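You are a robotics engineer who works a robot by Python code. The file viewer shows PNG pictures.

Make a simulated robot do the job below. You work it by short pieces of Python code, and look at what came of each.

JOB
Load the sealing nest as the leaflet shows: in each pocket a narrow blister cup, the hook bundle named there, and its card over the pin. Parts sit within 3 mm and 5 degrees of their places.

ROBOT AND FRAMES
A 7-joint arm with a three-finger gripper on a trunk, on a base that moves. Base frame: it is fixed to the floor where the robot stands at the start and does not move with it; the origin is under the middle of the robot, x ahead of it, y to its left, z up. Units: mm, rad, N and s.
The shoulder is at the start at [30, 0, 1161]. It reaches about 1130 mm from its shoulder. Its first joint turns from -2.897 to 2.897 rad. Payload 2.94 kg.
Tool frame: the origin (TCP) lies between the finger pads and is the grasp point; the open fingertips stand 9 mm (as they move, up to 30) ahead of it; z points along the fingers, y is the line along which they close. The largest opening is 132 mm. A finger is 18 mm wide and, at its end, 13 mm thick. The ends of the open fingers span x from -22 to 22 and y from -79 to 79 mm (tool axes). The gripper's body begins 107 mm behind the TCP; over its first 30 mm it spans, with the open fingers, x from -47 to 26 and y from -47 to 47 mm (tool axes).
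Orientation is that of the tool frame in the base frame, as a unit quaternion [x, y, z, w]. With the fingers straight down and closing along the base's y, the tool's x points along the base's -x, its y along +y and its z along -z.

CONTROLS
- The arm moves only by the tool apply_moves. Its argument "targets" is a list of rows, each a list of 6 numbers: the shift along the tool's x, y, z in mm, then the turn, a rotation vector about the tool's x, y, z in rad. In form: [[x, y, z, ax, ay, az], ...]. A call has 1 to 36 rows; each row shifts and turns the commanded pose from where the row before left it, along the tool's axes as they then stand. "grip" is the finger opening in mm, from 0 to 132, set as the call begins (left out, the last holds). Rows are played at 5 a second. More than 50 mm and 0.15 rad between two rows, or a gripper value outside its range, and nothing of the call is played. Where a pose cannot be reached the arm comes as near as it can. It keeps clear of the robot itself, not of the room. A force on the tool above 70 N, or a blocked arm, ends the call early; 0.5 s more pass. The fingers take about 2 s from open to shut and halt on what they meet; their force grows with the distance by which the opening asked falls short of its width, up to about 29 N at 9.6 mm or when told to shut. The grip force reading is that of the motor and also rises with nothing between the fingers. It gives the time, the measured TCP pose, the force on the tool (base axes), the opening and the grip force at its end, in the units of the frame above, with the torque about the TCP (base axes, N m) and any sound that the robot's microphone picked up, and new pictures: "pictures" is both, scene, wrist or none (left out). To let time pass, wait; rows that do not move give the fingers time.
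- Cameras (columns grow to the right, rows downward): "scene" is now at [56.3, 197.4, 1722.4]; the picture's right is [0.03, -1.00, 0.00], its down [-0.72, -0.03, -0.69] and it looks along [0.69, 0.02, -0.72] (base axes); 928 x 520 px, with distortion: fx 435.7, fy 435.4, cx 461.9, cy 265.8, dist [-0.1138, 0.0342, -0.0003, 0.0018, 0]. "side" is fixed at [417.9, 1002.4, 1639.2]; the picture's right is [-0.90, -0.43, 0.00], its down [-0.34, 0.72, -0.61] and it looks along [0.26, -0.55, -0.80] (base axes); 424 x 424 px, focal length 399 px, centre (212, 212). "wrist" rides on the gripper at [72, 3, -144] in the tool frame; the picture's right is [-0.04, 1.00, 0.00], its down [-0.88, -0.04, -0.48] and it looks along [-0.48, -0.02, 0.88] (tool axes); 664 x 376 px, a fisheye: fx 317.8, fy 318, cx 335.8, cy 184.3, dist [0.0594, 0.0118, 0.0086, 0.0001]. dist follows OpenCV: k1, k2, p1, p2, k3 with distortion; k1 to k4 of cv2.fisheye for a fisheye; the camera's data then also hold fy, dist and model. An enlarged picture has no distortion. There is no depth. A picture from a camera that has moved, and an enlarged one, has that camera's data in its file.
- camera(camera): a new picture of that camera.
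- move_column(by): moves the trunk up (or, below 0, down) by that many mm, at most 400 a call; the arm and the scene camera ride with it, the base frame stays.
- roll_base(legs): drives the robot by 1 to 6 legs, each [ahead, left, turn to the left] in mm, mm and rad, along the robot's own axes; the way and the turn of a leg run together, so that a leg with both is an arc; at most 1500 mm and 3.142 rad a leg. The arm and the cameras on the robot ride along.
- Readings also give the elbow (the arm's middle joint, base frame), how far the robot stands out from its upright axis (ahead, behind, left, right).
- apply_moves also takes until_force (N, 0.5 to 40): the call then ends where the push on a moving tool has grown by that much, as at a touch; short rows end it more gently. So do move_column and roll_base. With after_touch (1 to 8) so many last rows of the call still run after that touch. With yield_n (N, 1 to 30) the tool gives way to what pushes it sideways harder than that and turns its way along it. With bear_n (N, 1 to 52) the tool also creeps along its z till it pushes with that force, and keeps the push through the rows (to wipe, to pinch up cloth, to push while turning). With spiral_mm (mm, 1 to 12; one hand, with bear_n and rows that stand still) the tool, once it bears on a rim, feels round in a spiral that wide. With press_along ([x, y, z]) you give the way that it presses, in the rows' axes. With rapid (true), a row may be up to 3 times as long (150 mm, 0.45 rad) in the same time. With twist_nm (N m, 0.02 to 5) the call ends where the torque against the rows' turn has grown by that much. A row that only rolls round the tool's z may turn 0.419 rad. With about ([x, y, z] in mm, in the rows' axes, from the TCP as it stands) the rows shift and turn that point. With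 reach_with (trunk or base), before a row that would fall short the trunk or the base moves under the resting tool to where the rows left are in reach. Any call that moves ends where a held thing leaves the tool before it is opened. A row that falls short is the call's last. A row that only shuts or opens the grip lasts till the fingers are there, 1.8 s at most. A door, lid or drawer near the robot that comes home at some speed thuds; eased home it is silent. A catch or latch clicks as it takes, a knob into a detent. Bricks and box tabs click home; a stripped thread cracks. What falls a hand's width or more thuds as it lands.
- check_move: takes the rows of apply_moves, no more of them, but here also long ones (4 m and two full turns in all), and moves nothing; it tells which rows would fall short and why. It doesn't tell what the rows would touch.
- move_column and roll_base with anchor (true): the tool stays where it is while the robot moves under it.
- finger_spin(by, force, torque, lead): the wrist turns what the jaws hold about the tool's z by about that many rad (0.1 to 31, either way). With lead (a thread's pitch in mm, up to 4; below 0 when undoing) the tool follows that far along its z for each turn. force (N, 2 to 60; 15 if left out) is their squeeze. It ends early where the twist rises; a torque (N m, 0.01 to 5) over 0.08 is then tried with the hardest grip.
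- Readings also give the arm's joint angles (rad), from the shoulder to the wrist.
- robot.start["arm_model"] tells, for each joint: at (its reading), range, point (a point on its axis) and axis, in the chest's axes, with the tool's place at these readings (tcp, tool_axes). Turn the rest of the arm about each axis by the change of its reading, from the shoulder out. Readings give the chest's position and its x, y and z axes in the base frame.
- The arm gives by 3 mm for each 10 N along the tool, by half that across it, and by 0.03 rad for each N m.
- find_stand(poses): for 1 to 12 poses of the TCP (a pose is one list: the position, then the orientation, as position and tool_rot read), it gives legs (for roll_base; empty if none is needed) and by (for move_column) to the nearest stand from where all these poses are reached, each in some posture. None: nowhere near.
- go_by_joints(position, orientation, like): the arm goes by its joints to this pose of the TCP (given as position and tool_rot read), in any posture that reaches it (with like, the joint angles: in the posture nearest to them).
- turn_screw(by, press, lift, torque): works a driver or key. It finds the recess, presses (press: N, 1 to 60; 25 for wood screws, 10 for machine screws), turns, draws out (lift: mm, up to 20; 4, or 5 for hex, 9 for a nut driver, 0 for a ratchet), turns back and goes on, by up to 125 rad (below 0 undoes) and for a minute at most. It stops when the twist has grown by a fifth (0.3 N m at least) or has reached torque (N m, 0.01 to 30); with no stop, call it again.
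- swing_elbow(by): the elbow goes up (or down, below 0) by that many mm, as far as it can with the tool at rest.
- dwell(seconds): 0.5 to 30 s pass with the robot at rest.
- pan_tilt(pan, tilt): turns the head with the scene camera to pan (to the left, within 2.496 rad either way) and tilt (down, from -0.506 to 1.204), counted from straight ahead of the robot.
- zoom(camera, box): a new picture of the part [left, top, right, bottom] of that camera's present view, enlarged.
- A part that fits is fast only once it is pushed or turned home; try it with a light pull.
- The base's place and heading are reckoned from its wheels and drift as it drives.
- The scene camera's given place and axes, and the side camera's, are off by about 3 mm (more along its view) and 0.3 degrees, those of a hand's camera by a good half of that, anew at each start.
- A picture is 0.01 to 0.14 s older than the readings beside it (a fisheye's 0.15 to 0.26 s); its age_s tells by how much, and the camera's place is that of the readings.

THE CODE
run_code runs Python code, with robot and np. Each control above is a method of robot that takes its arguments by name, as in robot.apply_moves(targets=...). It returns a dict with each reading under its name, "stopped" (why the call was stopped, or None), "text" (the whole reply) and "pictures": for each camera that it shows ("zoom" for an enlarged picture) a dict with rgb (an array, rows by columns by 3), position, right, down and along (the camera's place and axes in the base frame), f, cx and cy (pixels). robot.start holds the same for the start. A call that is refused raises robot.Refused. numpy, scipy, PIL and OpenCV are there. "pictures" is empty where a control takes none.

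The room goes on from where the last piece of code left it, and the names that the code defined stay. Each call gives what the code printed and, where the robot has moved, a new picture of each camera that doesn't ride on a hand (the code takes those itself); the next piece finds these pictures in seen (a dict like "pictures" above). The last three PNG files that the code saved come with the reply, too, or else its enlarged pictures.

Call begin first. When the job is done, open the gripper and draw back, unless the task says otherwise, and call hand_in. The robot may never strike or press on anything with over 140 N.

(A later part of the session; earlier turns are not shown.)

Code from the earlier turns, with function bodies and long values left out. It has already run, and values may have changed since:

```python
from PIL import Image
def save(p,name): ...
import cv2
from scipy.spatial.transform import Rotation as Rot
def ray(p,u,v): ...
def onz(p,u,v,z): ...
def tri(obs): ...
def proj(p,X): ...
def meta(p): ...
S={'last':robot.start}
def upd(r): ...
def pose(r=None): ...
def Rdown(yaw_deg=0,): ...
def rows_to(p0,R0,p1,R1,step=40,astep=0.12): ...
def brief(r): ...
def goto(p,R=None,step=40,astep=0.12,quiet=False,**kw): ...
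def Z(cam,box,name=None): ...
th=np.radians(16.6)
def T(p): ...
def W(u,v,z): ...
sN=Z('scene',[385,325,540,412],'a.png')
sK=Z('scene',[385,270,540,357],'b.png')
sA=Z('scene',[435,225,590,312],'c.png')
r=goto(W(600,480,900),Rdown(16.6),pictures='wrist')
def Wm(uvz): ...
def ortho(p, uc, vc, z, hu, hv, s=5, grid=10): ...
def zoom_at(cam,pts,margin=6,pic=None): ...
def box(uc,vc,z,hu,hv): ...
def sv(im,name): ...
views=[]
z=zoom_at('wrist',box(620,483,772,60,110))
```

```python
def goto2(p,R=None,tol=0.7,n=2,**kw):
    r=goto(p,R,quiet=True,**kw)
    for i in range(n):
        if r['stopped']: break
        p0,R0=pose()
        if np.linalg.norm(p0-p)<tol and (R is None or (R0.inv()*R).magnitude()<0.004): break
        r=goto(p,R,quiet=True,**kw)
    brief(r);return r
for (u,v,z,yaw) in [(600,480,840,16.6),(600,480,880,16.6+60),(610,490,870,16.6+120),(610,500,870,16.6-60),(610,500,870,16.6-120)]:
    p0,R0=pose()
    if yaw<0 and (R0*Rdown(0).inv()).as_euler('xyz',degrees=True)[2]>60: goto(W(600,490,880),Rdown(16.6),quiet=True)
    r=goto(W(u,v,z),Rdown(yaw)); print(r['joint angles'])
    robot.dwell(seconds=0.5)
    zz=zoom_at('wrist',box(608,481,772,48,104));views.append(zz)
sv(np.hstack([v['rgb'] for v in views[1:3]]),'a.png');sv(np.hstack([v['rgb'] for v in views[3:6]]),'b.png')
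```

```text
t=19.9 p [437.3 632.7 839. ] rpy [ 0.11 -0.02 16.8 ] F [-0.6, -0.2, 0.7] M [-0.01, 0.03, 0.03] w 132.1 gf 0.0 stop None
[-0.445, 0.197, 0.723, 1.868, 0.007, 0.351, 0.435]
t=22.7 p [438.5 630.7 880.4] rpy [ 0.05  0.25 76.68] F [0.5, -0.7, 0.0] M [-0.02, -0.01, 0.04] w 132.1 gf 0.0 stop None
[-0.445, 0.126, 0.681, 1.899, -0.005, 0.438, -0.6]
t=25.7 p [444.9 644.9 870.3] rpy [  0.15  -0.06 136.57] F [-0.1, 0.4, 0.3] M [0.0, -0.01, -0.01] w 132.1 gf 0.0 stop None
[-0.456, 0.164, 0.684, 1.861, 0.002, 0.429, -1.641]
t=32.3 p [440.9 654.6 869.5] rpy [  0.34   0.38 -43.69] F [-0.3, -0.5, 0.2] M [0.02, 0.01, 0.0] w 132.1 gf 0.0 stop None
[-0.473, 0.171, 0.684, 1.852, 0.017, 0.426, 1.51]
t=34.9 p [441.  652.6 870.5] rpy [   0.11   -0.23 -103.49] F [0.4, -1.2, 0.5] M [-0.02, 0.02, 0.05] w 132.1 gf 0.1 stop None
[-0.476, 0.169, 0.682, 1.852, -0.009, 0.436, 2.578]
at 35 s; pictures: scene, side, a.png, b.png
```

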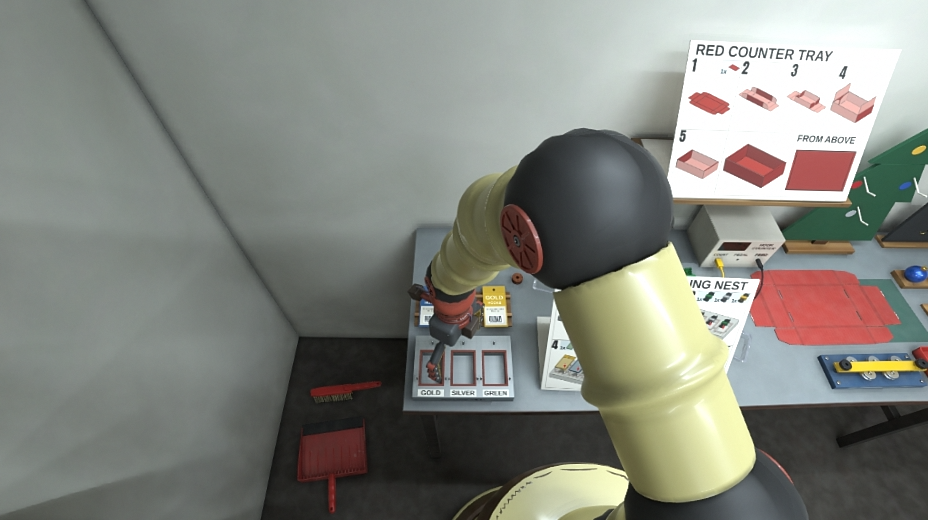

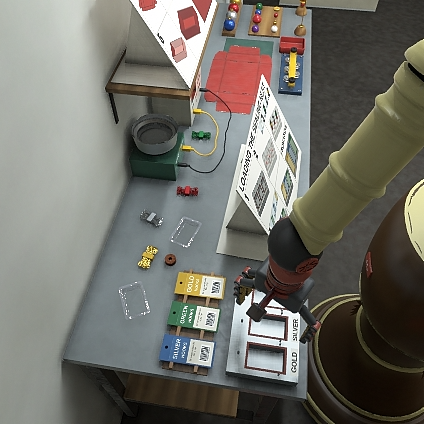

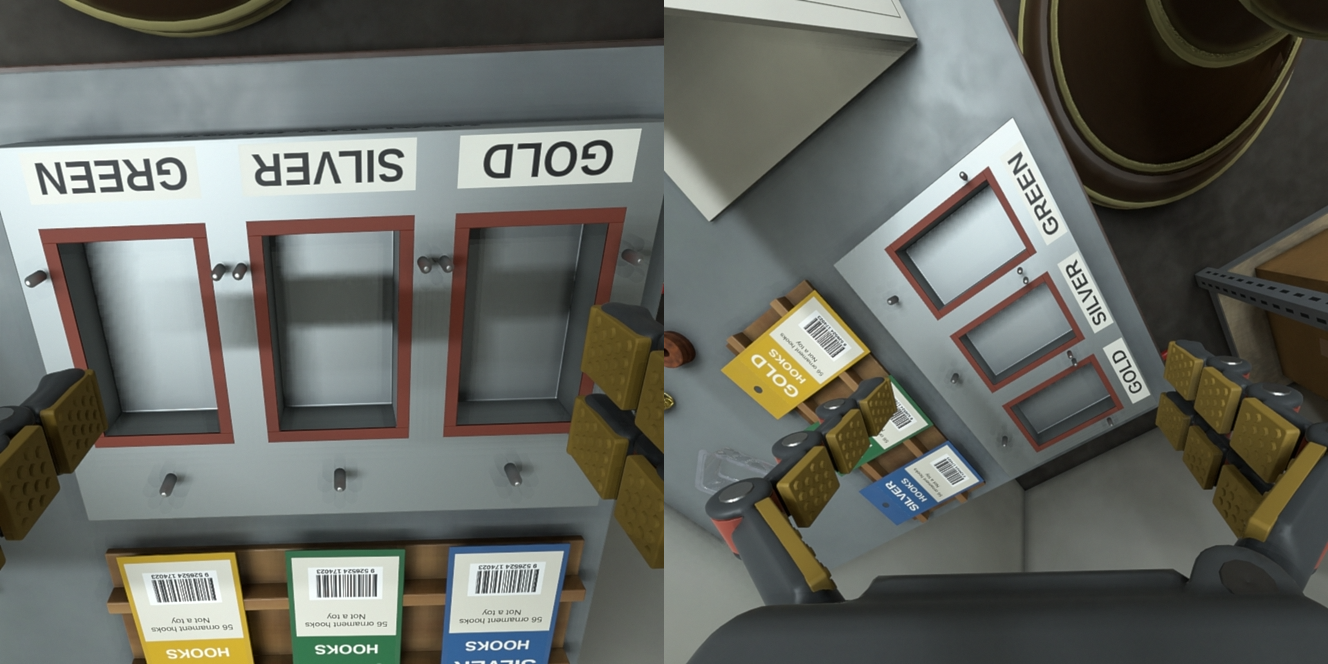

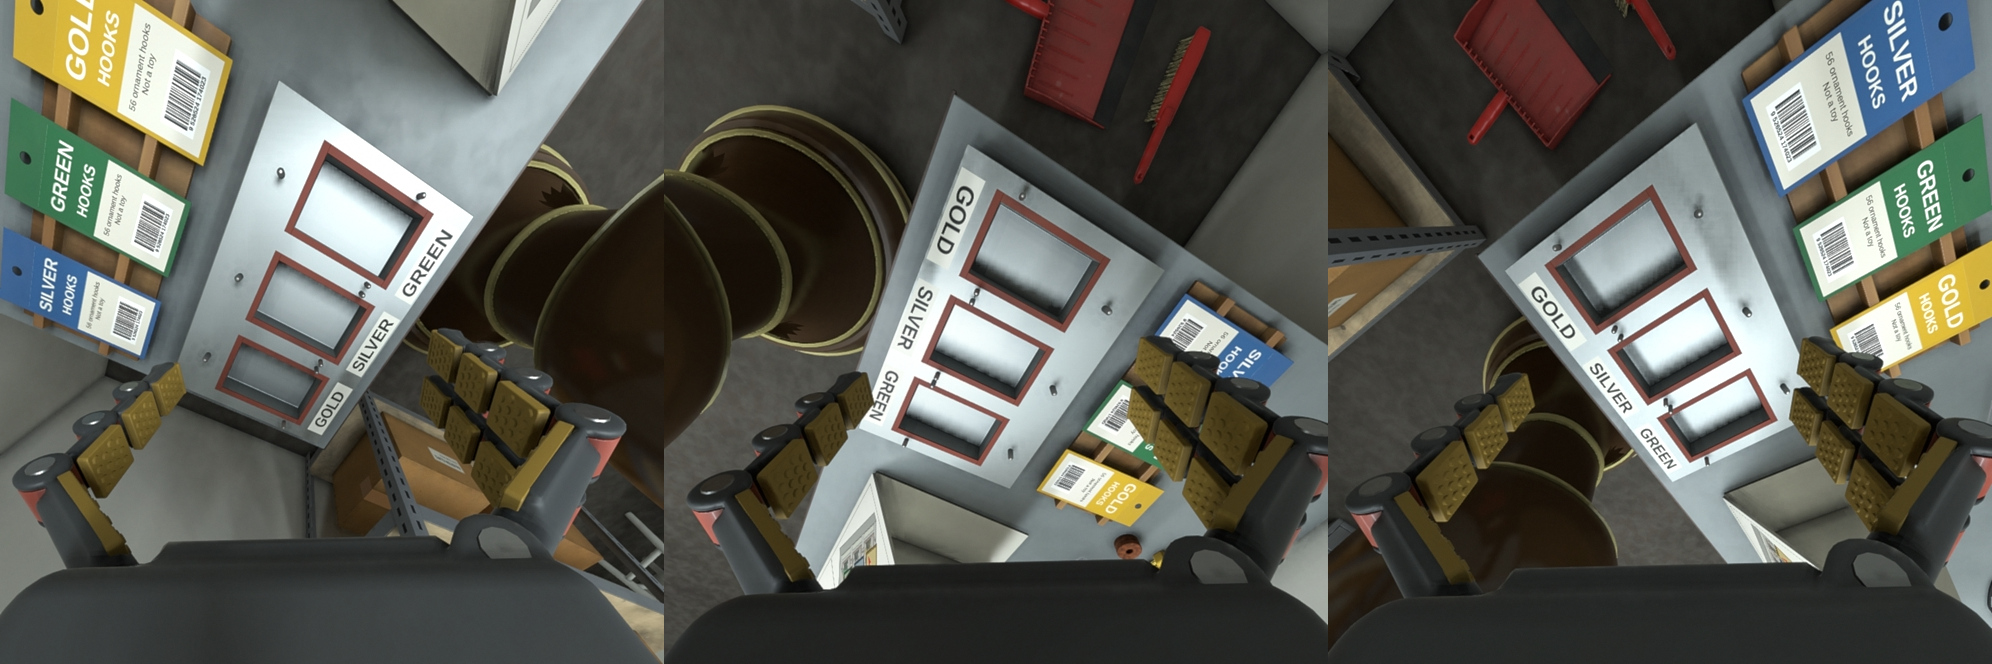

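```python
from scipy.optimize import least_squares
from scipy import ndimage as ndi
def redness(raw):
    f=raw.astype(float); return (f[...,0]-f[...,1])/(f.sum(2)/3+20)
def robline(a,b):
    a=np.array(a);b=np.array(b);m=np.ones(len(a),bool)
    c=np.array([0,np.median(b)])
    for t in (2,1,.5,.3):
        m=np.abs(np.polyval(c,a)-b)<t
        if m.sum()<8: return None
        c=np.polyfit(a[m],b[m],1)
    return c
def gaskets(p,z=772,uc=606,v0=480):
    s=5
    im,raw,us,vs=ortho(p,uc,v0,z,60,115,s,0)
    f=raw.astype(float)
    m=(redness(raw)>0.3)&(np.abs(f[...,1]-f[...,2])<0.35*(f[...,0]-f[...,1])+6)
    lab,n=ndi.label(ndi.binary_opening(m,iterations=2));out={}
    for i in range(1,n+1):
        mm=lab==i
        if mm.sum()<15000: continue
        ys,xs=np.nonzero(mm);k=int(round((vs[int(xs.mean())]-v0)/72))
        y0,y1,x0,x1=ys.min(),ys.max(),xs.min(),xs.max()
        R=[y for y in range(y0+25,y1-25) if mm[y].any()];C=[x for x in range(x0+25,x1-25) if mm[:,x].any()]
        L=robline(us[R],[vs[np.nonzero(mm[y])[0][0]]+.1 for y in R]);Rr=robline(us[R],[vs[np.nonzero(mm[y])[0][-1]]-.1 for y in R])
        Tt=robline(vs[C],[us[np.nonzero(mm[:,x])[0][0]]+.1 for x in C]);B=robline(vs[C],[us[np.nonzero(mm[:,x])[0][-1]]-.1 for x in C])
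        for a,cu in ((1,Tt),(-1,B)):
            for b,cv in ((1,L),(-1,Rr)):
                if cu is None or cv is None: continue
                u,v=np.linalg.solve([[1,-cu[0]],[-cv[0],1]],[cu[1],cv[1]])
                out[(k,a,b)]=np.array([u,v,z])
    return out
obs=[]
for i,p in enumerate(views):
    g=gaskets(p)
    print(i,len(g),np.mean(list(g.values()),0), g.get((0,1,1)),g.get((0,-1,-1)))
    for k,X in g.items(): obs.append((i,k,proj(p,W(*X))[0]))
def corr(p,c):
    q=dict(p);M=np.stack([p['right'],p['down'],p['along']],1)
    q['position']=p['position']+M@c[:3];M2=M@Rot.from_rotvec(c[3:6]).as_matrix()
    q['right'],q['down'],q['along']=M2.T;return q
def res(x):
    c=x[:6];u0,v0,z0,ya,hl,hw,pit=x[6:]
    out=[]
    vv=[corr(p,c) for p in views]
    for i,(k,a,b),px in obs:
        du,dv=a*hl,k*pit+b*hw
        X=W(u0+du*np.cos(ya)-dv*np.sin(ya),v0+du*np.sin(ya)+dv*np.cos(ya),z0)
        out+=list((proj(vv[i],X)[0]-px)/vv[i]['f']*250)
    return np.r_[out,c[:3]/2*.5,c[3:]/0.003*.5]
f=least_squares(res,np.r_[np.zeros(6),606,480,772,0,44,29,72],loss='soft_l1',f_scale=.5,x_scale=[1,1,1,.003,.003,.003,1,1,1,.01,1,1,1])
print(f.x[:3],np.degrees(f.x[3:6]),f.x[6:],np.degrees(f.x[9]),np.std(f.fun))
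CAL=f.x[:6].copy()
for i,p in enumerate(views):
    g=gaskets(corr(p,CAL),z=f.x[8]);print(i,np.mean(list(g.values()),0))
```

```text
0 12 [604.87 480.02 772.  ] [648.12 507.93 772.  ] [561.71 452.06 772.  ]
1 12 [603.64 472.09 772.  ] [646.31 508.35 772.  ] [561.16 452.92 772.  ]
2 12 [606.35 476.79 772.  ] [648.88 504.33 772.  ] [563.88 449.46 772.  ]
3 12 [608.53 477.22 772.  ] [650.97 504.55 772.  ] [566.21 450.19 772.  ]
4 12 [608.83 482.47 772.  ] [651.25 509.8  772.  ] [566.55 455.21 772.  ]
5 12 [611.04 483.4  772.  ] [653.05 510.52 772.  ] [569.13 456.4  772.  ]
[-1.46 -3.95 -0.93] [-0.1   0.05  0.28] [608.42 478.96 749.42  -0.01  46.17  30.14  76.52] -0.6253928792493998 6.561217598604727
0 [607.84 479.22 749.42]
1 [608.04 470.02 749.42]
2 [609.09 478.38 749.42]
3 [607.89 479.12 749.42]
4 [609.27 477.87 749.42]
5 [608.72 479.72 749.42]
at 35 s; pictures: none, as the robot has not moved
```

```python
obs0=obs
obs=[]
for i,p in enumerate(views):
    g=gaskets(p);print(i,{k:tuple(np.round(v[:2],1).tolist()) for k,v in g.items()} if i==1 else '')
    for k,X in g.items():
        if i==1 and k[0]!=0: continue
        obs.append((i,k,proj(p,W(*X))[0]))
f=least_squares(res,np.r_[np.zeros(6),606,480,772,0,44,29,72],loss='soft_l1',f_scale=.5,x_scale=[1,1,1,.003,.003,.003,1,1,1,.01,1,1,1])
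print(f.x[:3],np.degrees(f.x[3:6]),f.x[6:],np.degrees(f.x[9]),np.std(f.fun))
CAL=f.x[:6].copy()
for i,p in enumerate(views):
    g=gaskets(corr(p,CAL),z=f.x[8]);print(i,np.mean([v for k,v in g.items() if k[0]==0],0),g[(0,1,1)]-g[(0,-1,-1)])
```

```text
0 
1 {(1, 1, 1): (646.4, 527.5), (1, 1, -1): (646.4, 522.5), (1, -1, 1): (561.4, 527.3), (1, -1, -1): (561.3, 523.0), (0, 1, 1): (646.3, 508.4), (0, 1, -1): (645.9, 452.5), (0, -1, 1): (561.3, 508.9), (0, -1, -1): (561.2, 452.9), (-1, 1, 1): (645.8, 438.2), (-1, 1, -1): (645.8, 382.5), (-1, -1, 1): (561.1, 438.5), (-1, -1, -1): (560.8, 382.9)}
2 
3 
4 
5 
[-1.27 -4.85 -0.94] [-0.16  0.02  0.17] [608.45 478.93 747.49  -0.01  46.34  30.34  76.98] -0.46286002804699095 0.6491025006774902
0 [607.85 479.07 747.49] [93.98 60.46  0.  ]
1 [608.2  479.46 747.49] [94.86 61.35  0.  ]
2 [609.17 478.35 747.49] [93.03 59.74  0.  ]
3 [607.99 479.13 747.49] [93.11 59.33  0.  ]
4 [609.26 477.66 747.49] [93.08 59.58  0.  ]
5 [608.72 479.64 747.49] [92.19 59.19  0.  ]
at 35 s; pictures: none, as the robot has not moved
```

```python
goto(W(600,490,880),Rdown(16.6),quiet=True)
for (u,v,z,yaw) in [(560,440,850,16.6),(650,540,860,16.6),(560,550,860,16.6),(660,440,870,16.6),(560,490,1020,16.6)]:
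    r=goto(W(u,v,z),Rdown(yaw))
    upd(robot.dwell(seconds=0.5))
    zz=zoom_at('wrist',box(608,481,768,48,104));views.append(zz)
    g=gaskets(zz);print(len(g),{k:np.round(np.mean([v for kk,v in g.items() if kk[0]==k],0)[:2],1).tolist() for k in set(kk[0] for kk in g)})
sv(np.hstack([v['rgb'] for v in views[6:9]]),'a.png');sv(np.hstack([v['rgb'] for v in views[9:11]]),'b.png')
```

```text
t=40.6 p [410.8 582.3 851.7] rpy [ 0.5   0.27 16.91] F [0.7, 0.3, 0.8] M [0.0, 0.02, 0.0] w 132.1 gf 0.1 stop None
8 {0: [603.9, 479.5], -1: [603.8, 409.1]}
t=42.4 p [466.7 701.8 859.3] rpy [-0.34  0.05 16.44] F [0.8, -0.1, -0.1] M [0.01, -0.01, 0.01] w 132.1 gf 0.1 stop None
12 {0: [605.4, 483.3], 1: [605.8, 553.4], -1: [605.0, 413.3]}
t=44.0 p [379.8 686.1 860.1] rpy [-0.15 -0.21 16.33] F [-0.2, 0.6, 0.6] M [0.0, 0.01, -0.01] w 132.1 gf 0.1 stop None
8 {0: [603.3, 482.9], 1: [603.6, 553.0]}
t=45.8 p [508.2 611.1 867.6] rpy [ 0.39  0.29 16.8 ] F [0.2, -0.4, -0.2] M [-0.02, -0.01, -0.01] w 132.1 gf 0.0 stop None
12 {0: [606.7, 479.5], 1: [607.0, 550.2], -1: [606.4, 408.8]}
t=47.8 p [ 395.1  629.8 1021.1] rpy [-0.03 -0.23 16.55] F [-0.1, 0.3, 0.9] M [-0.02, 0.03, 0.02] w 132.1 gf 0.0 stop None
12 {0: [603.4, 479.9], 1: [603.7, 551.0], -1: [603.1, 408.8]}
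at 48 s; pictures: scene, side, a.png, b.png
```

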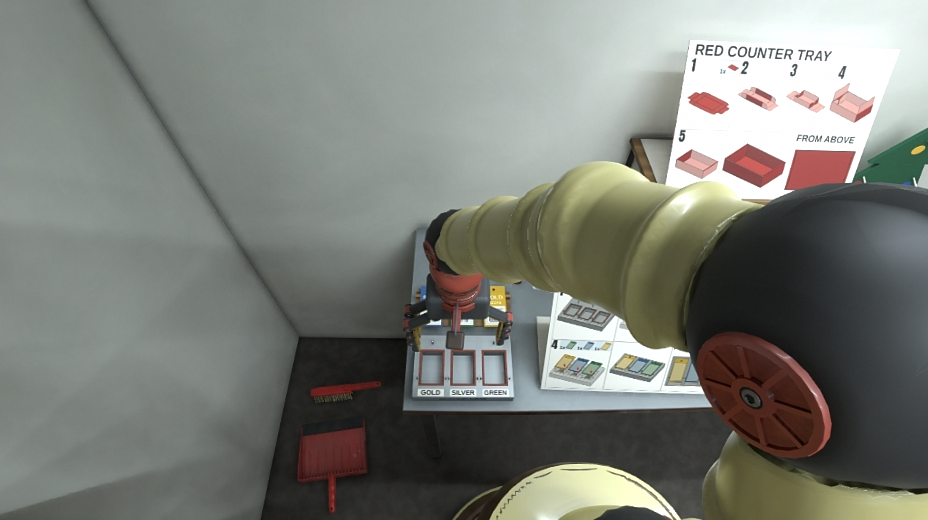

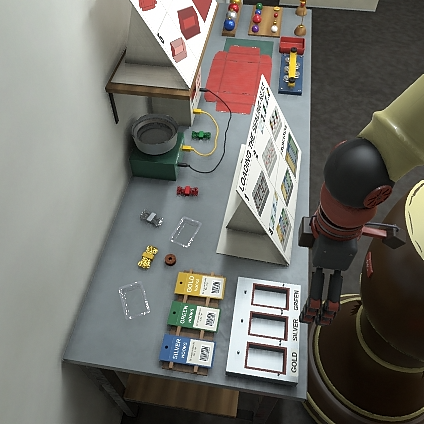

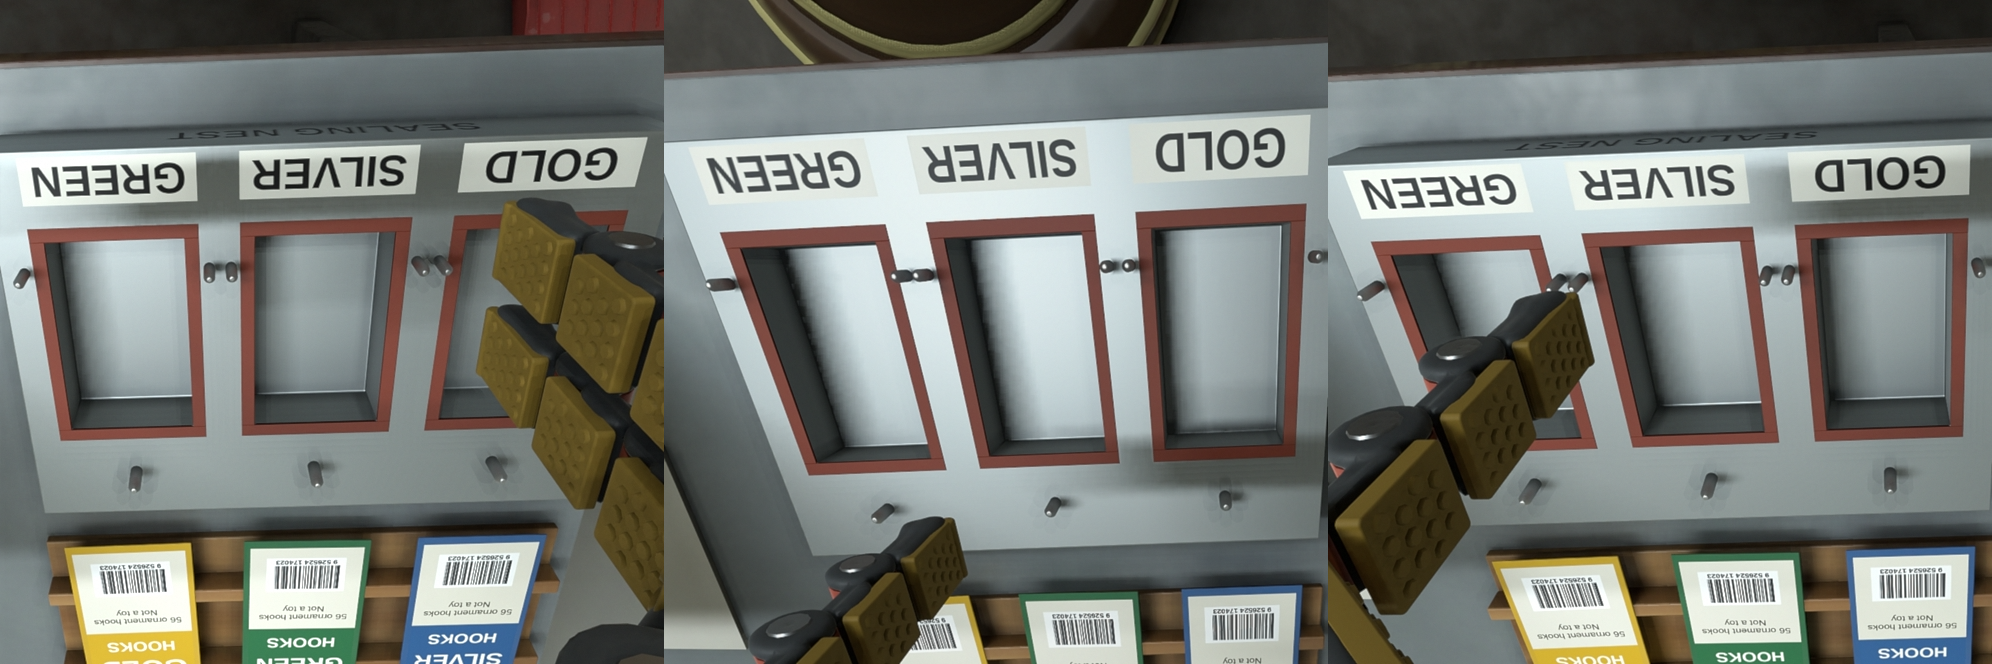

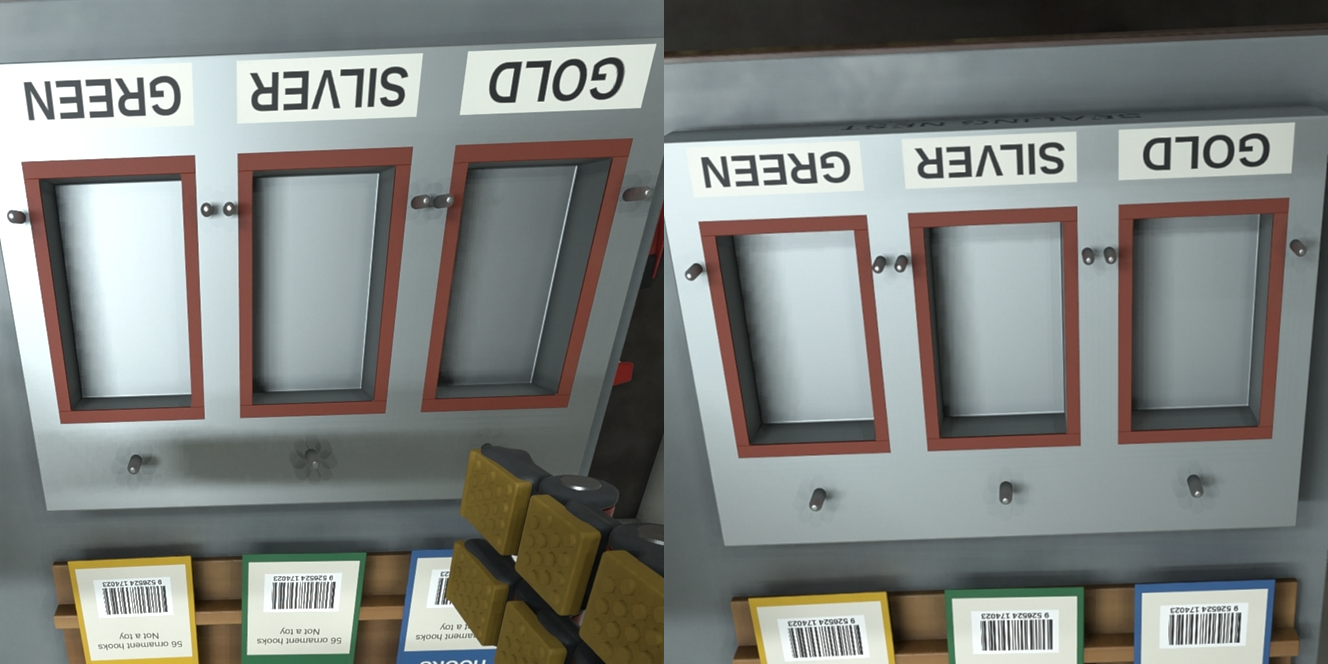

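```python
for i in range(6,11):
    p=views[i];g=gaskets(p)
    for k,X in g.items(): obs.append((i,k,proj(p,W(*X))[0]))
f=least_squares(res,np.r_[np.zeros(6),606,480,772,0,44,29,72],loss='soft_l1',f_scale=.5,x_scale=[1,1,1,.003,.003,.003,1,1,1,.01,1,1,1])
print(f.x[:3],np.degrees(f.x[3:6]),f.x[6:],np.degrees(f.x[9]),np.std(f.fun))
CAL=f.x[:6].copy()
for i,p in enumerate(views):
    g=gaskets(corr(p,CAL),z=f.x[8]);print(i,np.mean([v for k,v in g.items() if k[0]==0],0),g[(0,1,1)]-g[(0,-1,-1)])
```

```text
[-2.35 -0.51  0.48] [-0.33  0.38 -0.21] [608.3  479.77 764.46   0.    43.84  28.74  72.53] 0.058228364559367314 0.7037764448849825
0 [608.42 479.18 764.46] [88.56 58.    0.  ]
1 [607.42 479.6  764.46] [88.13 58.03  0.  ]
2 [609.01 479.21 764.46] [87.18 57.13  0.  ]
3 [607.83 480.3  764.46] [87.02 56.46  0.  ]
4 [609.8  478.46 764.46] [87.06 56.67  0.  ]
5 [608.64 480.38 764.46] [86.2  56.46  0.  ]
6 [608.83 480.1  764.46] [88.36 58.37  0.  ]
7 [607.75 480.29 764.46] [87.25 57.2   0.  ]
8 [608.51 479.97 764.46] [87.87 57.63  0.  ]
9 [608.21 479.4  764.46] [88.31 58.11  0.  ]
10 [607.8  479.6  764.46] [87.97 57.7   0.  ]
at 48 s; pictures: none, as the robot has not moved
```

```python
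def Rt(a=0): return Rdown(np.degrees(th)+a)
def grip(w,n=1,**kw):
    r=upd(robot.apply_moves(targets=[[0]*6]*n,grip=w,**kw));brief(r);return r
def wz(pts,margin=6):
    return corr(zoom_at('wrist',pts,margin),CAL)
r=goto(W(600,480,900),Rt(0))
grip(58,2)
p=robot.camera(camera='wrist')['pictures']['wrist']
z=Z('wrist',[200,80,480,300],'a.png');fing58=corr(z,CAL);fing58['tcp']=pose()
pp=T(pose()[0])
z=zoom_at('side',[[pp[0]+a,pp[1]+b,pp[2]+c] for a in (-40,40) for b in (-50,50) for c in (-35,60)]);save(z,'b.png')
z=zoom_at('scene',[[pp[0]+a,pp[1]+b,pp[2]+c] for a in (-40,40) for b in (-50,50) for c in (-35,60)]);save(z,'c.png')
```

```text
t=49.8 p [437.3 631.2 900.8] rpy [-0.02 -0.11 16.44] F [1.1, -0.3, -0.3] M [0.02, 0.02, 0.04] w 132.1 gf 0.3 stop None
t=51.6 p [438.5 632.3 900. ] rpy [-0.34  0.05 16.44] F [0.6, -0.9, 0.7] M [0.0, -0.02, 0.02] w 57.6 gf 0.1 stop None
at 52 s; pictures: scene, side, a.png, b.png, c.png
```

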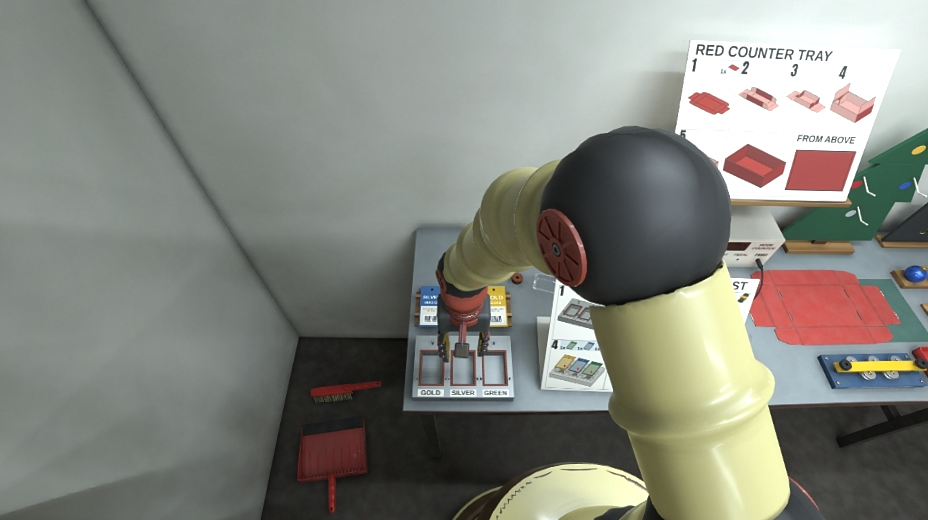

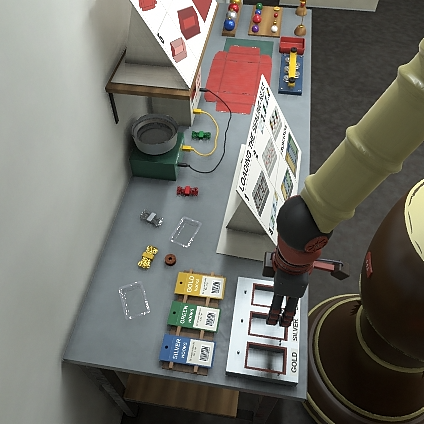

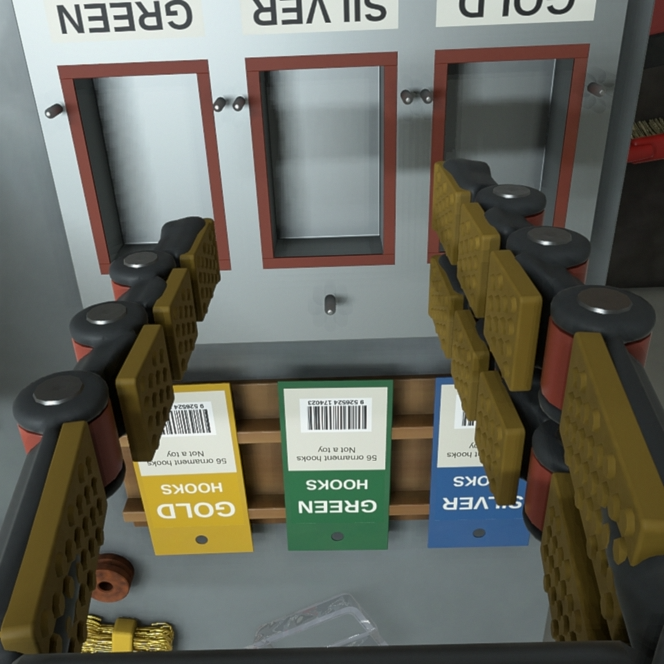

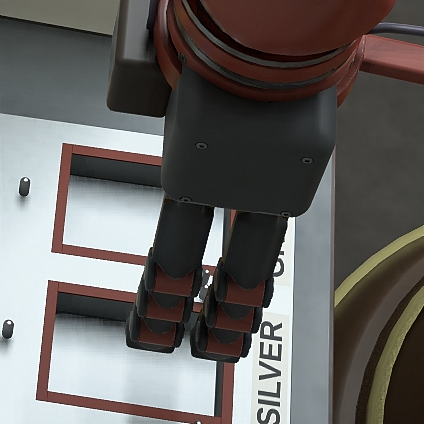

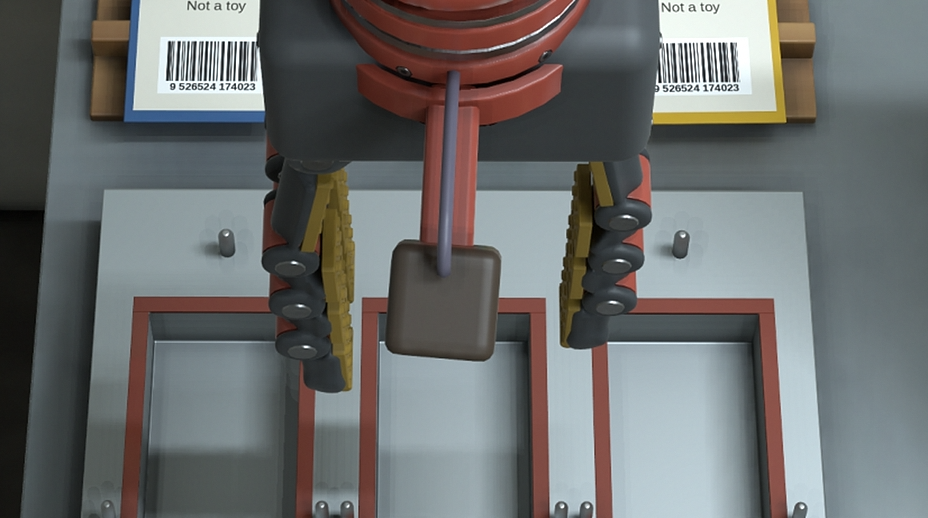

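```python
def totool(X,tcp=None):
    p,R=tcp or pose(); return R.inv().apply(np.array(X)-p)
def ray_tool(p,u,v):
    o,d=ray(p,u,v);t,R=p['tcp'];return R.inv().apply(o-t),R.inv().apply(d)
for px,y in [((213,219),-29),((220,268),-29),((436,163),29),((436,222),29),((431,255),29),((431,305),29)]:
    o,d=ray_tool(fing58,*px);print(px,o+d*(y-o[1])/d[1])
goto2(W(622,480,810),Rt(0))
def down(dist,f=3,step=2,**kw):
    n=int(np.ceil(dist/step));R=pose()[1]
    d=R.inv().apply([0,0,-dist/n])
    r=upd(robot.apply_moves(targets=[[float(x) for x in d]+[0,0,0]]*n,until_force=f,**kw));brief(r);return r
r=down(30,3,1.0)
print(r['text'])
r=upd(robot.dwell(seconds=1));brief(r)
```

```text
(213, 219) [ 13.43 -29.    21.3 ]
(220, 268) [ -0.88 -29.    23.15]
(436, 163) [20.49 29.   38.61]
(436, 222) [ 5.52 29.   34.19]
(431, 255) [-6.74 29.   39.97]
(431, 305) [-20.85  29.    35.96]
t=53.9 p [459.6 637.5 809.7] rpy [ 0.1  -0.13 17.14] F [0.3, -0.2, -1.2] M [0.01, 0.01, -0.02] w 57.6 gf 0.0 stop None
t=57.4 p [458.9 636.8 796.6] rpy [ 0.08 -0.24 17.02] F [-0.9, -0.4, -0.4] M [0.01, -0.05, 0.03] w 57.6 gf 0.0 stop stopped in row 15: the force on the tool changed by as much as was asked; the commanded pose now lies on the row's line, as far along as the tool got
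clock: 57.4
position: [458.9, 636.8, 796.6]
tool_rot: [-0.148, 0.989, 0.001, 0.002]
contact_force: [-0.9, -0.4, -0.4]
moment: [0.01, -0.05, 0.03]
width: 57.6
grip_force: 0.0
joint angles: [-0.422, 0.297, 0.763, 1.768, 0.0, 0.305, 0.414]
elbow: [329.8, 524.0, 1448.2]
joints allow a turn about the tool's z of: [2.443, -3.316]
trunk travel left (down, up): [-225.0, 315.0]
robot x, y, heading: [88.4, 332.3, 0.297]
stands out: [505.0, 292.0, 275.0, 270.0]
chest position: [92.0, 336.0, 1159.9]
chest axes: [[0.9584, 0.2853, -0.0041], [-0.2853, 0.9584, -0.0025], [0.0032, 0.0036, 1.0]]
head pan, tilt: [0.002, 0.948]
stopped in row 15: the force on the tool changed by as much as was asked; the commanded pose now lies on the row's line, as far along as the tool got
t=58.4 p [458.9 636.9 796.8] rpy [ 0.08 -0.24 17.02] F [-0.2, 1.0, -0.4] M [-0.03, 0.0, 0.01] w 57.6 gf 0.0 stop None
at 58 s; pictures: scene, side
```

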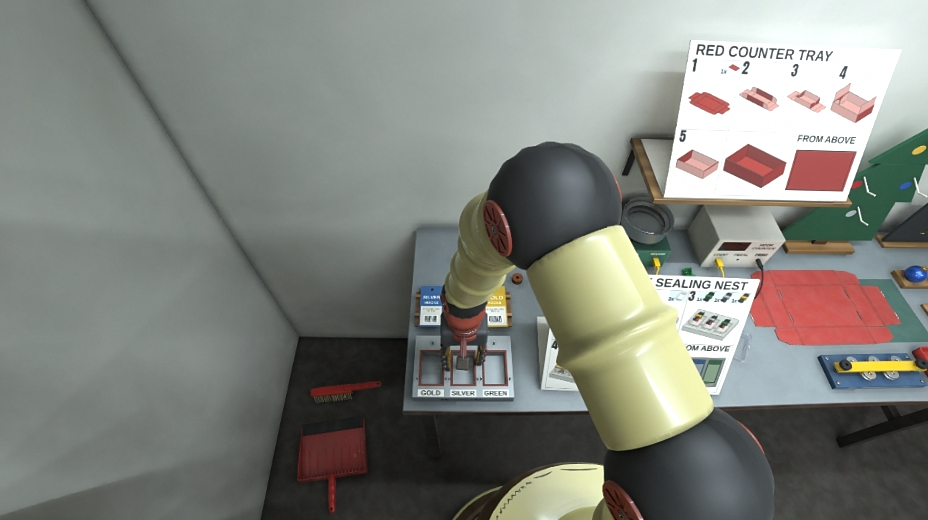

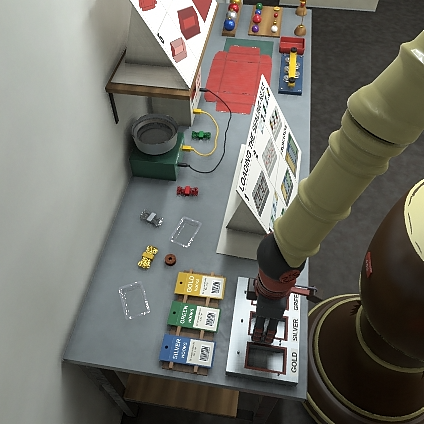

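```python
def rel(d,n=1,**kw):
    R=pose()[1];dd=R.inv().apply(W(*d))/n
    r=upd(robot.apply_moves(targets=[[float(x) for x in dd]+[0,0,0]]*n,**kw));return r
def meanF(s=0.6):
    r=upd(robot.dwell(seconds=s));return np.array(r['contact_force'])
for i in range(6):
    r=rel([0,0,-0.6]);F=meanF();print(T(pose()[0]),F)
    if F[2]>4: break
z=wz(box(620,480,765,45,45));save(z,'a.png');touch58=z
```

```text
[621.6  479.19 796.5 ] [-0.6 -0.1  1.2]
[621.6  479.19 796.5 ] [0.1 0.2 1.4]
[621.7  479.16 796.4 ] [-1.   0.   4.3]
at 61 s; pictures: scene, side, a.png
```

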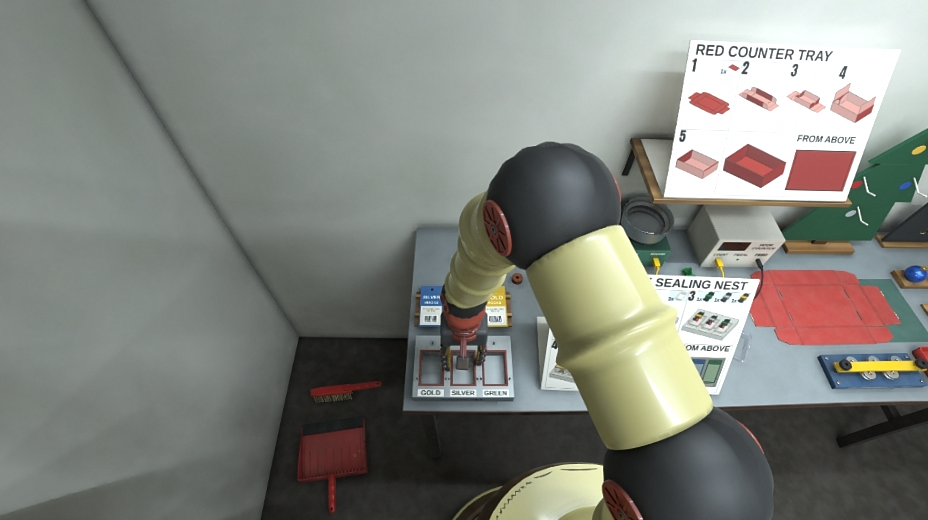

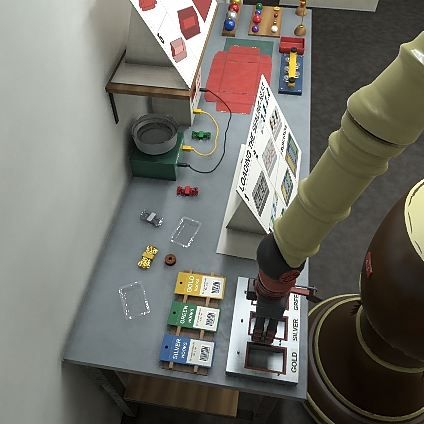

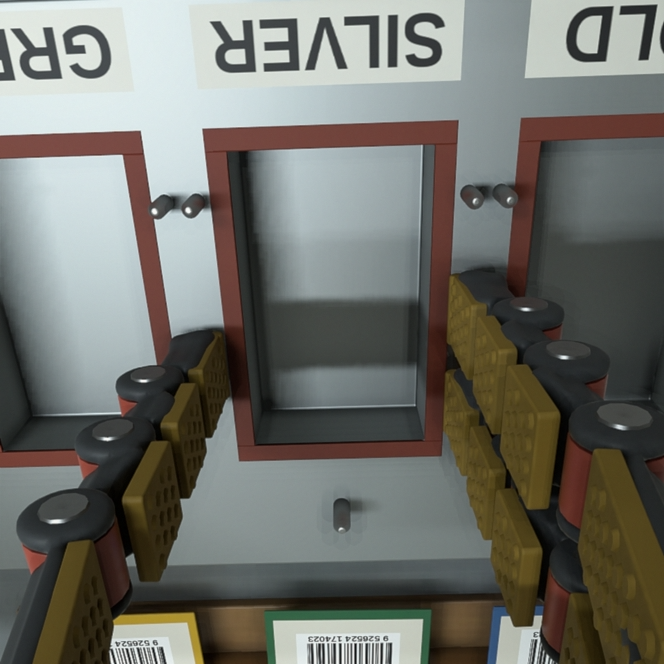

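```python
goto(W(620,480,900),Rt(0))
goto(W(880,470,880),Rt(0),grip=110)
upd(robot.dwell(seconds=0.5))
a1=wz(box(925,465,760,55,55));save(a1,'a.png')
goto(W(925,465,850),Rt(-61))
upd(robot.dwell(seconds=0.5))
a2=wz(box(925,465,760,55,55));save(a2,'b.png')
sv(np.hstack([ortho(a1,925,465,765,60,60,5)[0],ortho(a2,925,465,765,60,60,5)[0]]),'c.png')
print(S['last']['joint angles'])
```

```text
t=62.2 p [458.  636.7 899.5] rpy [-0.24 -0.08 16.68] F [-0.3, -0.1, 0.0] M [0.01, 0.0, -0.01] w 57.7 gf 0.0 stop None
t=64.1 p [708.6 702.2 878.5] rpy [ 0.07  0.45 16.44] F [-0.2, 0.0, -0.5] M [0.01, -0.02, 0.01] w 109.3 gf 0.1 stop None
t=67.5 p [754.5 709.8 850.7] rpy [ -0.07   0.47 -44.52] F [0.5, -0.2, -1.0] M [0.03, -0.01, 0.02] w 109.3 gf 0.1 stop None
[-0.232, 0.81, 0.393, 1.061, 0.01, 0.873, 1.29]
at 68 s; pictures: scene, side, a.png, b.png, c.png
```

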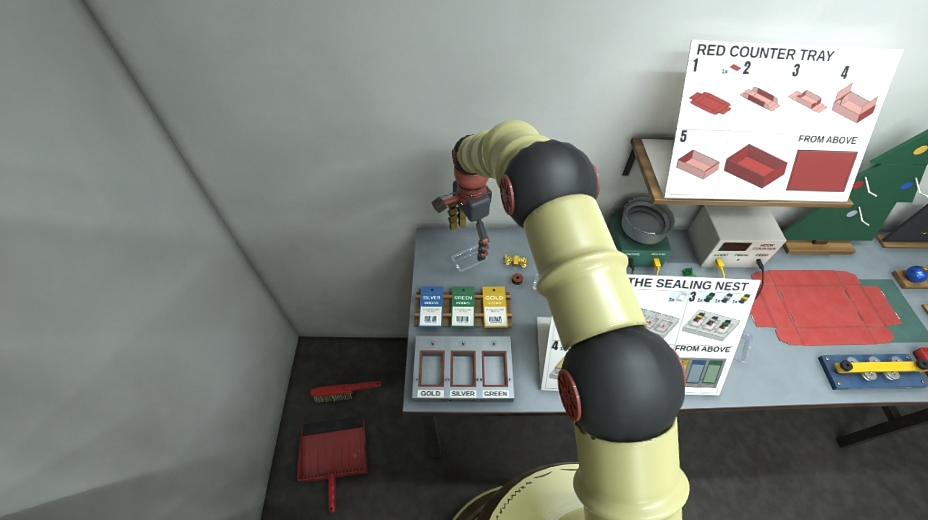

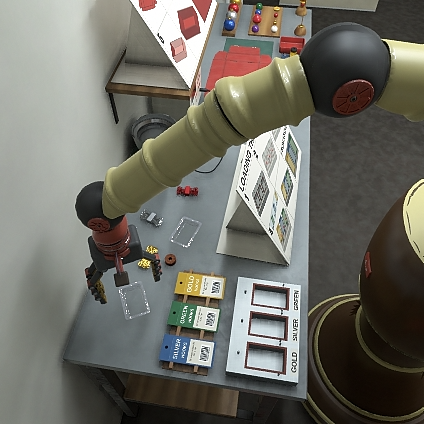

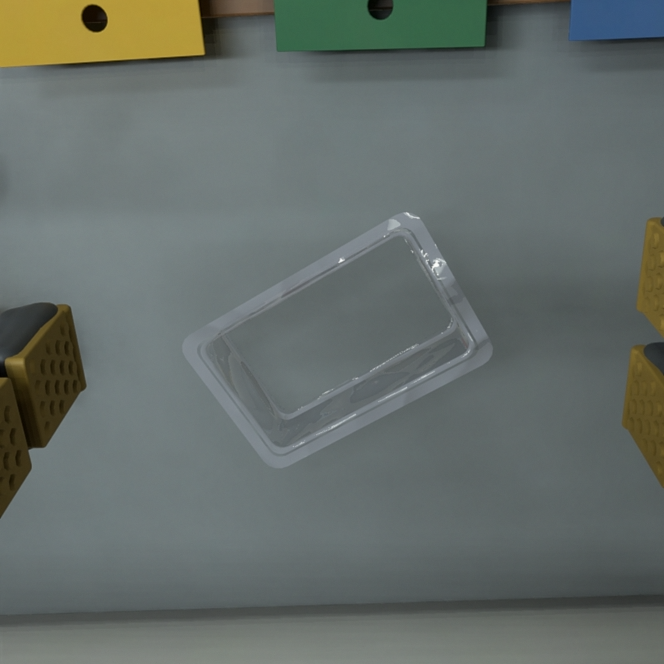

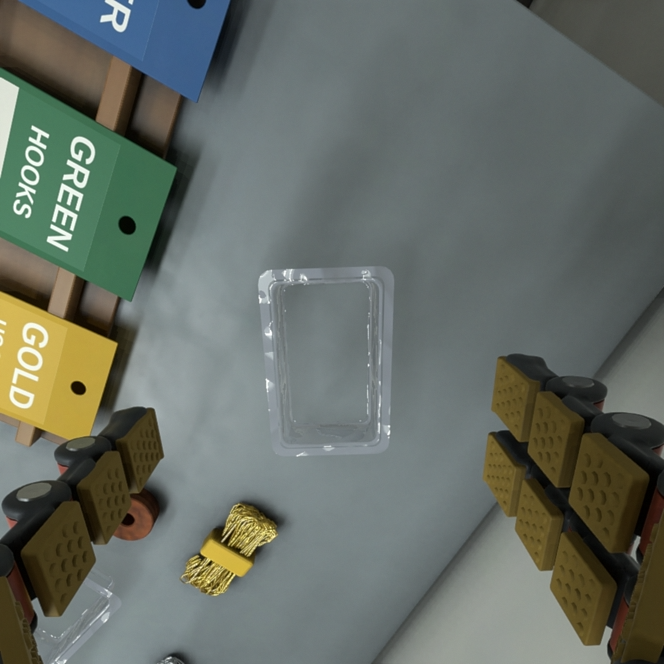

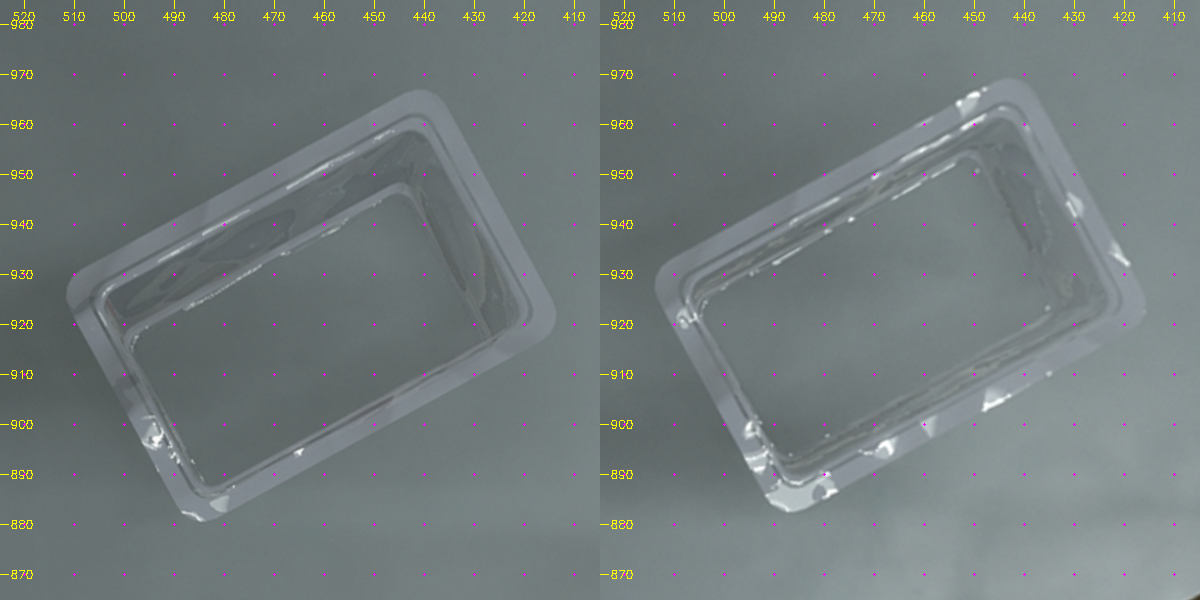

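```python
def patch(p,uc,vc,z,ang,hl,hw,s=5):
    # rows: along long axis (top = +), cols: left = +
    a=np.radians(ang);ls=hl-(np.arange(int(2*hl*s))+.5)/s;ws=hw-(np.arange(int(2*hw*s))+.5)/s
    L,Wd=np.meshgrid(ls,ws,indexing='ij')
    U=uc+L*np.cos(a)-Wd*np.sin(a);V=vc+L*np.sin(a)+Wd*np.cos(a)
    q=proj(p,Wm(np.stack([U.ravel(),V.ravel(),np.full(U.size,z)],1))).reshape(U.shape+(2,)).astype(np.float32)
    return cv2.remap(p['rgb'],q[...,0],q[...,1],cv2.INTER_CUBIC),ls,ws
def drawrect(im,ls,ws,hl,hw,col=(255,0,0),l0=0,w0=0):
    s=1/(ls[0]-ls[1]);im=im.copy()
    def P(l,w): return (int(round((ws[0]-w-w0)*s)),int(round((ls[0]-l-l0)*s)))
    for a in(-1,1):
        for t in np.linspace(-.9,.9,13):
            cv2.circle(im,P(a*hl,t*hw),1,col,-1);cv2.circle(im,P(t*hl,a*hw),1,col,-1)
    cv2.drawMarker(im,P(0,0),col,cv2.MARKER_CROSS,12,1)
    return im
def fcup(im):
    f=im.astype(float);return np.clip(f[...,0]+f[...,2]-2*f[...,1],-30,15)+0.3*np.clip(f.mean(2)-np.median(f.mean(2)),-30,25)
def fitrect(p,uc,vc,z,ang,hl,hw,feat=fcup,rng=4,it=3,sides=(1,1,1,1)):
    for k in range(it):
        im,ls,ws=patch(p,uc,vc,z,ang,hl+rng+3,hw+rng+3)
        F=ndi.gaussian_filter(feat(im),1.5)
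        def edge(prof,xs,c,sg):
            g=np.gradient(prof)*sg  # inward step up
            m=np.abs(xs-c)<rng;i=np.nonzero(m)[0][np.argmax(g[m])]
            d=g[i-1]-2*g[i]+g[i+1];o=0 if d==0 else np.clip(0.5*(g[i-1]-g[i+1])/d,-1,1)
            return xs[i]+o*(xs[1]-xs[0])
        E={}
        for sg in(1,-1):
            for h in (1,-1):
                m=(ls*h>0.15*hl)&(ls*h<0.85*hl);E['w',sg,h]=edge(F[m].mean(0),ws,sg*hw,sg)
            m=np.abs(ws)<0.75*hw;E['l',sg]=edge(F[:,m].mean(1),ls,sg*hl,sg)
        dw=np.mean([E['w',a,b] for a in(1,-1) for b in (1,-1)]);dl=(E['l',1]+E['l',-1])/2
        da=np.mean([E['w',a,1]-E['w',a,-1] for a in(1,-1)])/hl
        hw=np.mean([a*E['w',a,b] for a in(1,-1) for b in (1,-1)]);hl=(E['l',1]-E['l',-1])/2
        a=np.radians(ang);uc+=dl*np.cos(a)-dw*np.sin(a);vc+=dl*np.sin(a)+dw*np.cos(a);ang+=np.degrees(da);rng=max(2,rng-1)
    im,ls,ws=patch(p,uc,vc,z,ang,hl+10,hw+10)
    return np.array([uc,vc,ang,2*hl,2*hw]),drawrect(im,ls,ws,hl,hw)
def hst(ims):
    H=max(i.shape[0] for i in ims);return np.hstack([np.pad(i,((0,H-i.shape[0]),(0,4),(0,0))) for i in ims])
for z in (758,762,766):
    o=[fitrect(p,925,464,z,-61,43,28) for p in (a1,a2)]
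    print(z,[x[0] for x in o])
sv(hst([x[1] for x in o]),'a.png')
goto(W(935,560,830),Rt(-61),grip=58)
goto(W(935,560,785),Rt(-61))
r=down(20,3,1.0)
print(meanF(),T(pose()[0]))
goto(W(935,560,830),Rt(-61))
```

```text
758 [array([927.11, 462.55, -61.35,  88.04,  58.18]), array([927.08, 462.97, -61.23,  88.63,  58.52])]
762 [array([925.29, 462.65, -61.35,  86.7 ,  57.3 ]), array([926.46, 464.07, -61.23,  87.14,  57.52])]
766 [array([923.47, 462.76, -61.35,  85.36,  56.42]), array([925.82, 465.16, -61.24,  85.65,  56.55])]
t=69.1 p [733.9 803.1 830.7] rpy [ -0.02  -0.26 -44.05] F [0.0, 0.6, -0.6] M [0.01, 0.01, 0.02] w 57.2 gf 0.1 stop None
t=70.6 p [739.4 804.4 784.1] rpy [  0.36   0.02 -44.77] F [0.2, 0.0, -0.3] M [0.01, 0.06, 0.02] w 57.6 gf 0.1 stop None
t=74.7 p [738.6 804.4 769.3] rpy [  0.32   0.13 -44.56] F [-0.9, 0.2, 0.0] M [-0.02, 0.04, -0.04] w 57.6 gf 0.1 stop stopped in row 18: the force on the tool changed by as much as was asked; the commanded pose now lies on the row's line, as far along as the tool got
[0.2 0.4 0.6] [937.62 559.87 769.3 ]
t=76.7 p [735.  803.3 831.1] rpy [ -0.04   0.11 -44.67] F [0.1, -0.5, 0.0] M [0.03, -0.01, 0.01] w 57.6 gf 0.1 stop None
at 77 s; pictures: scene, side, a.png
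```

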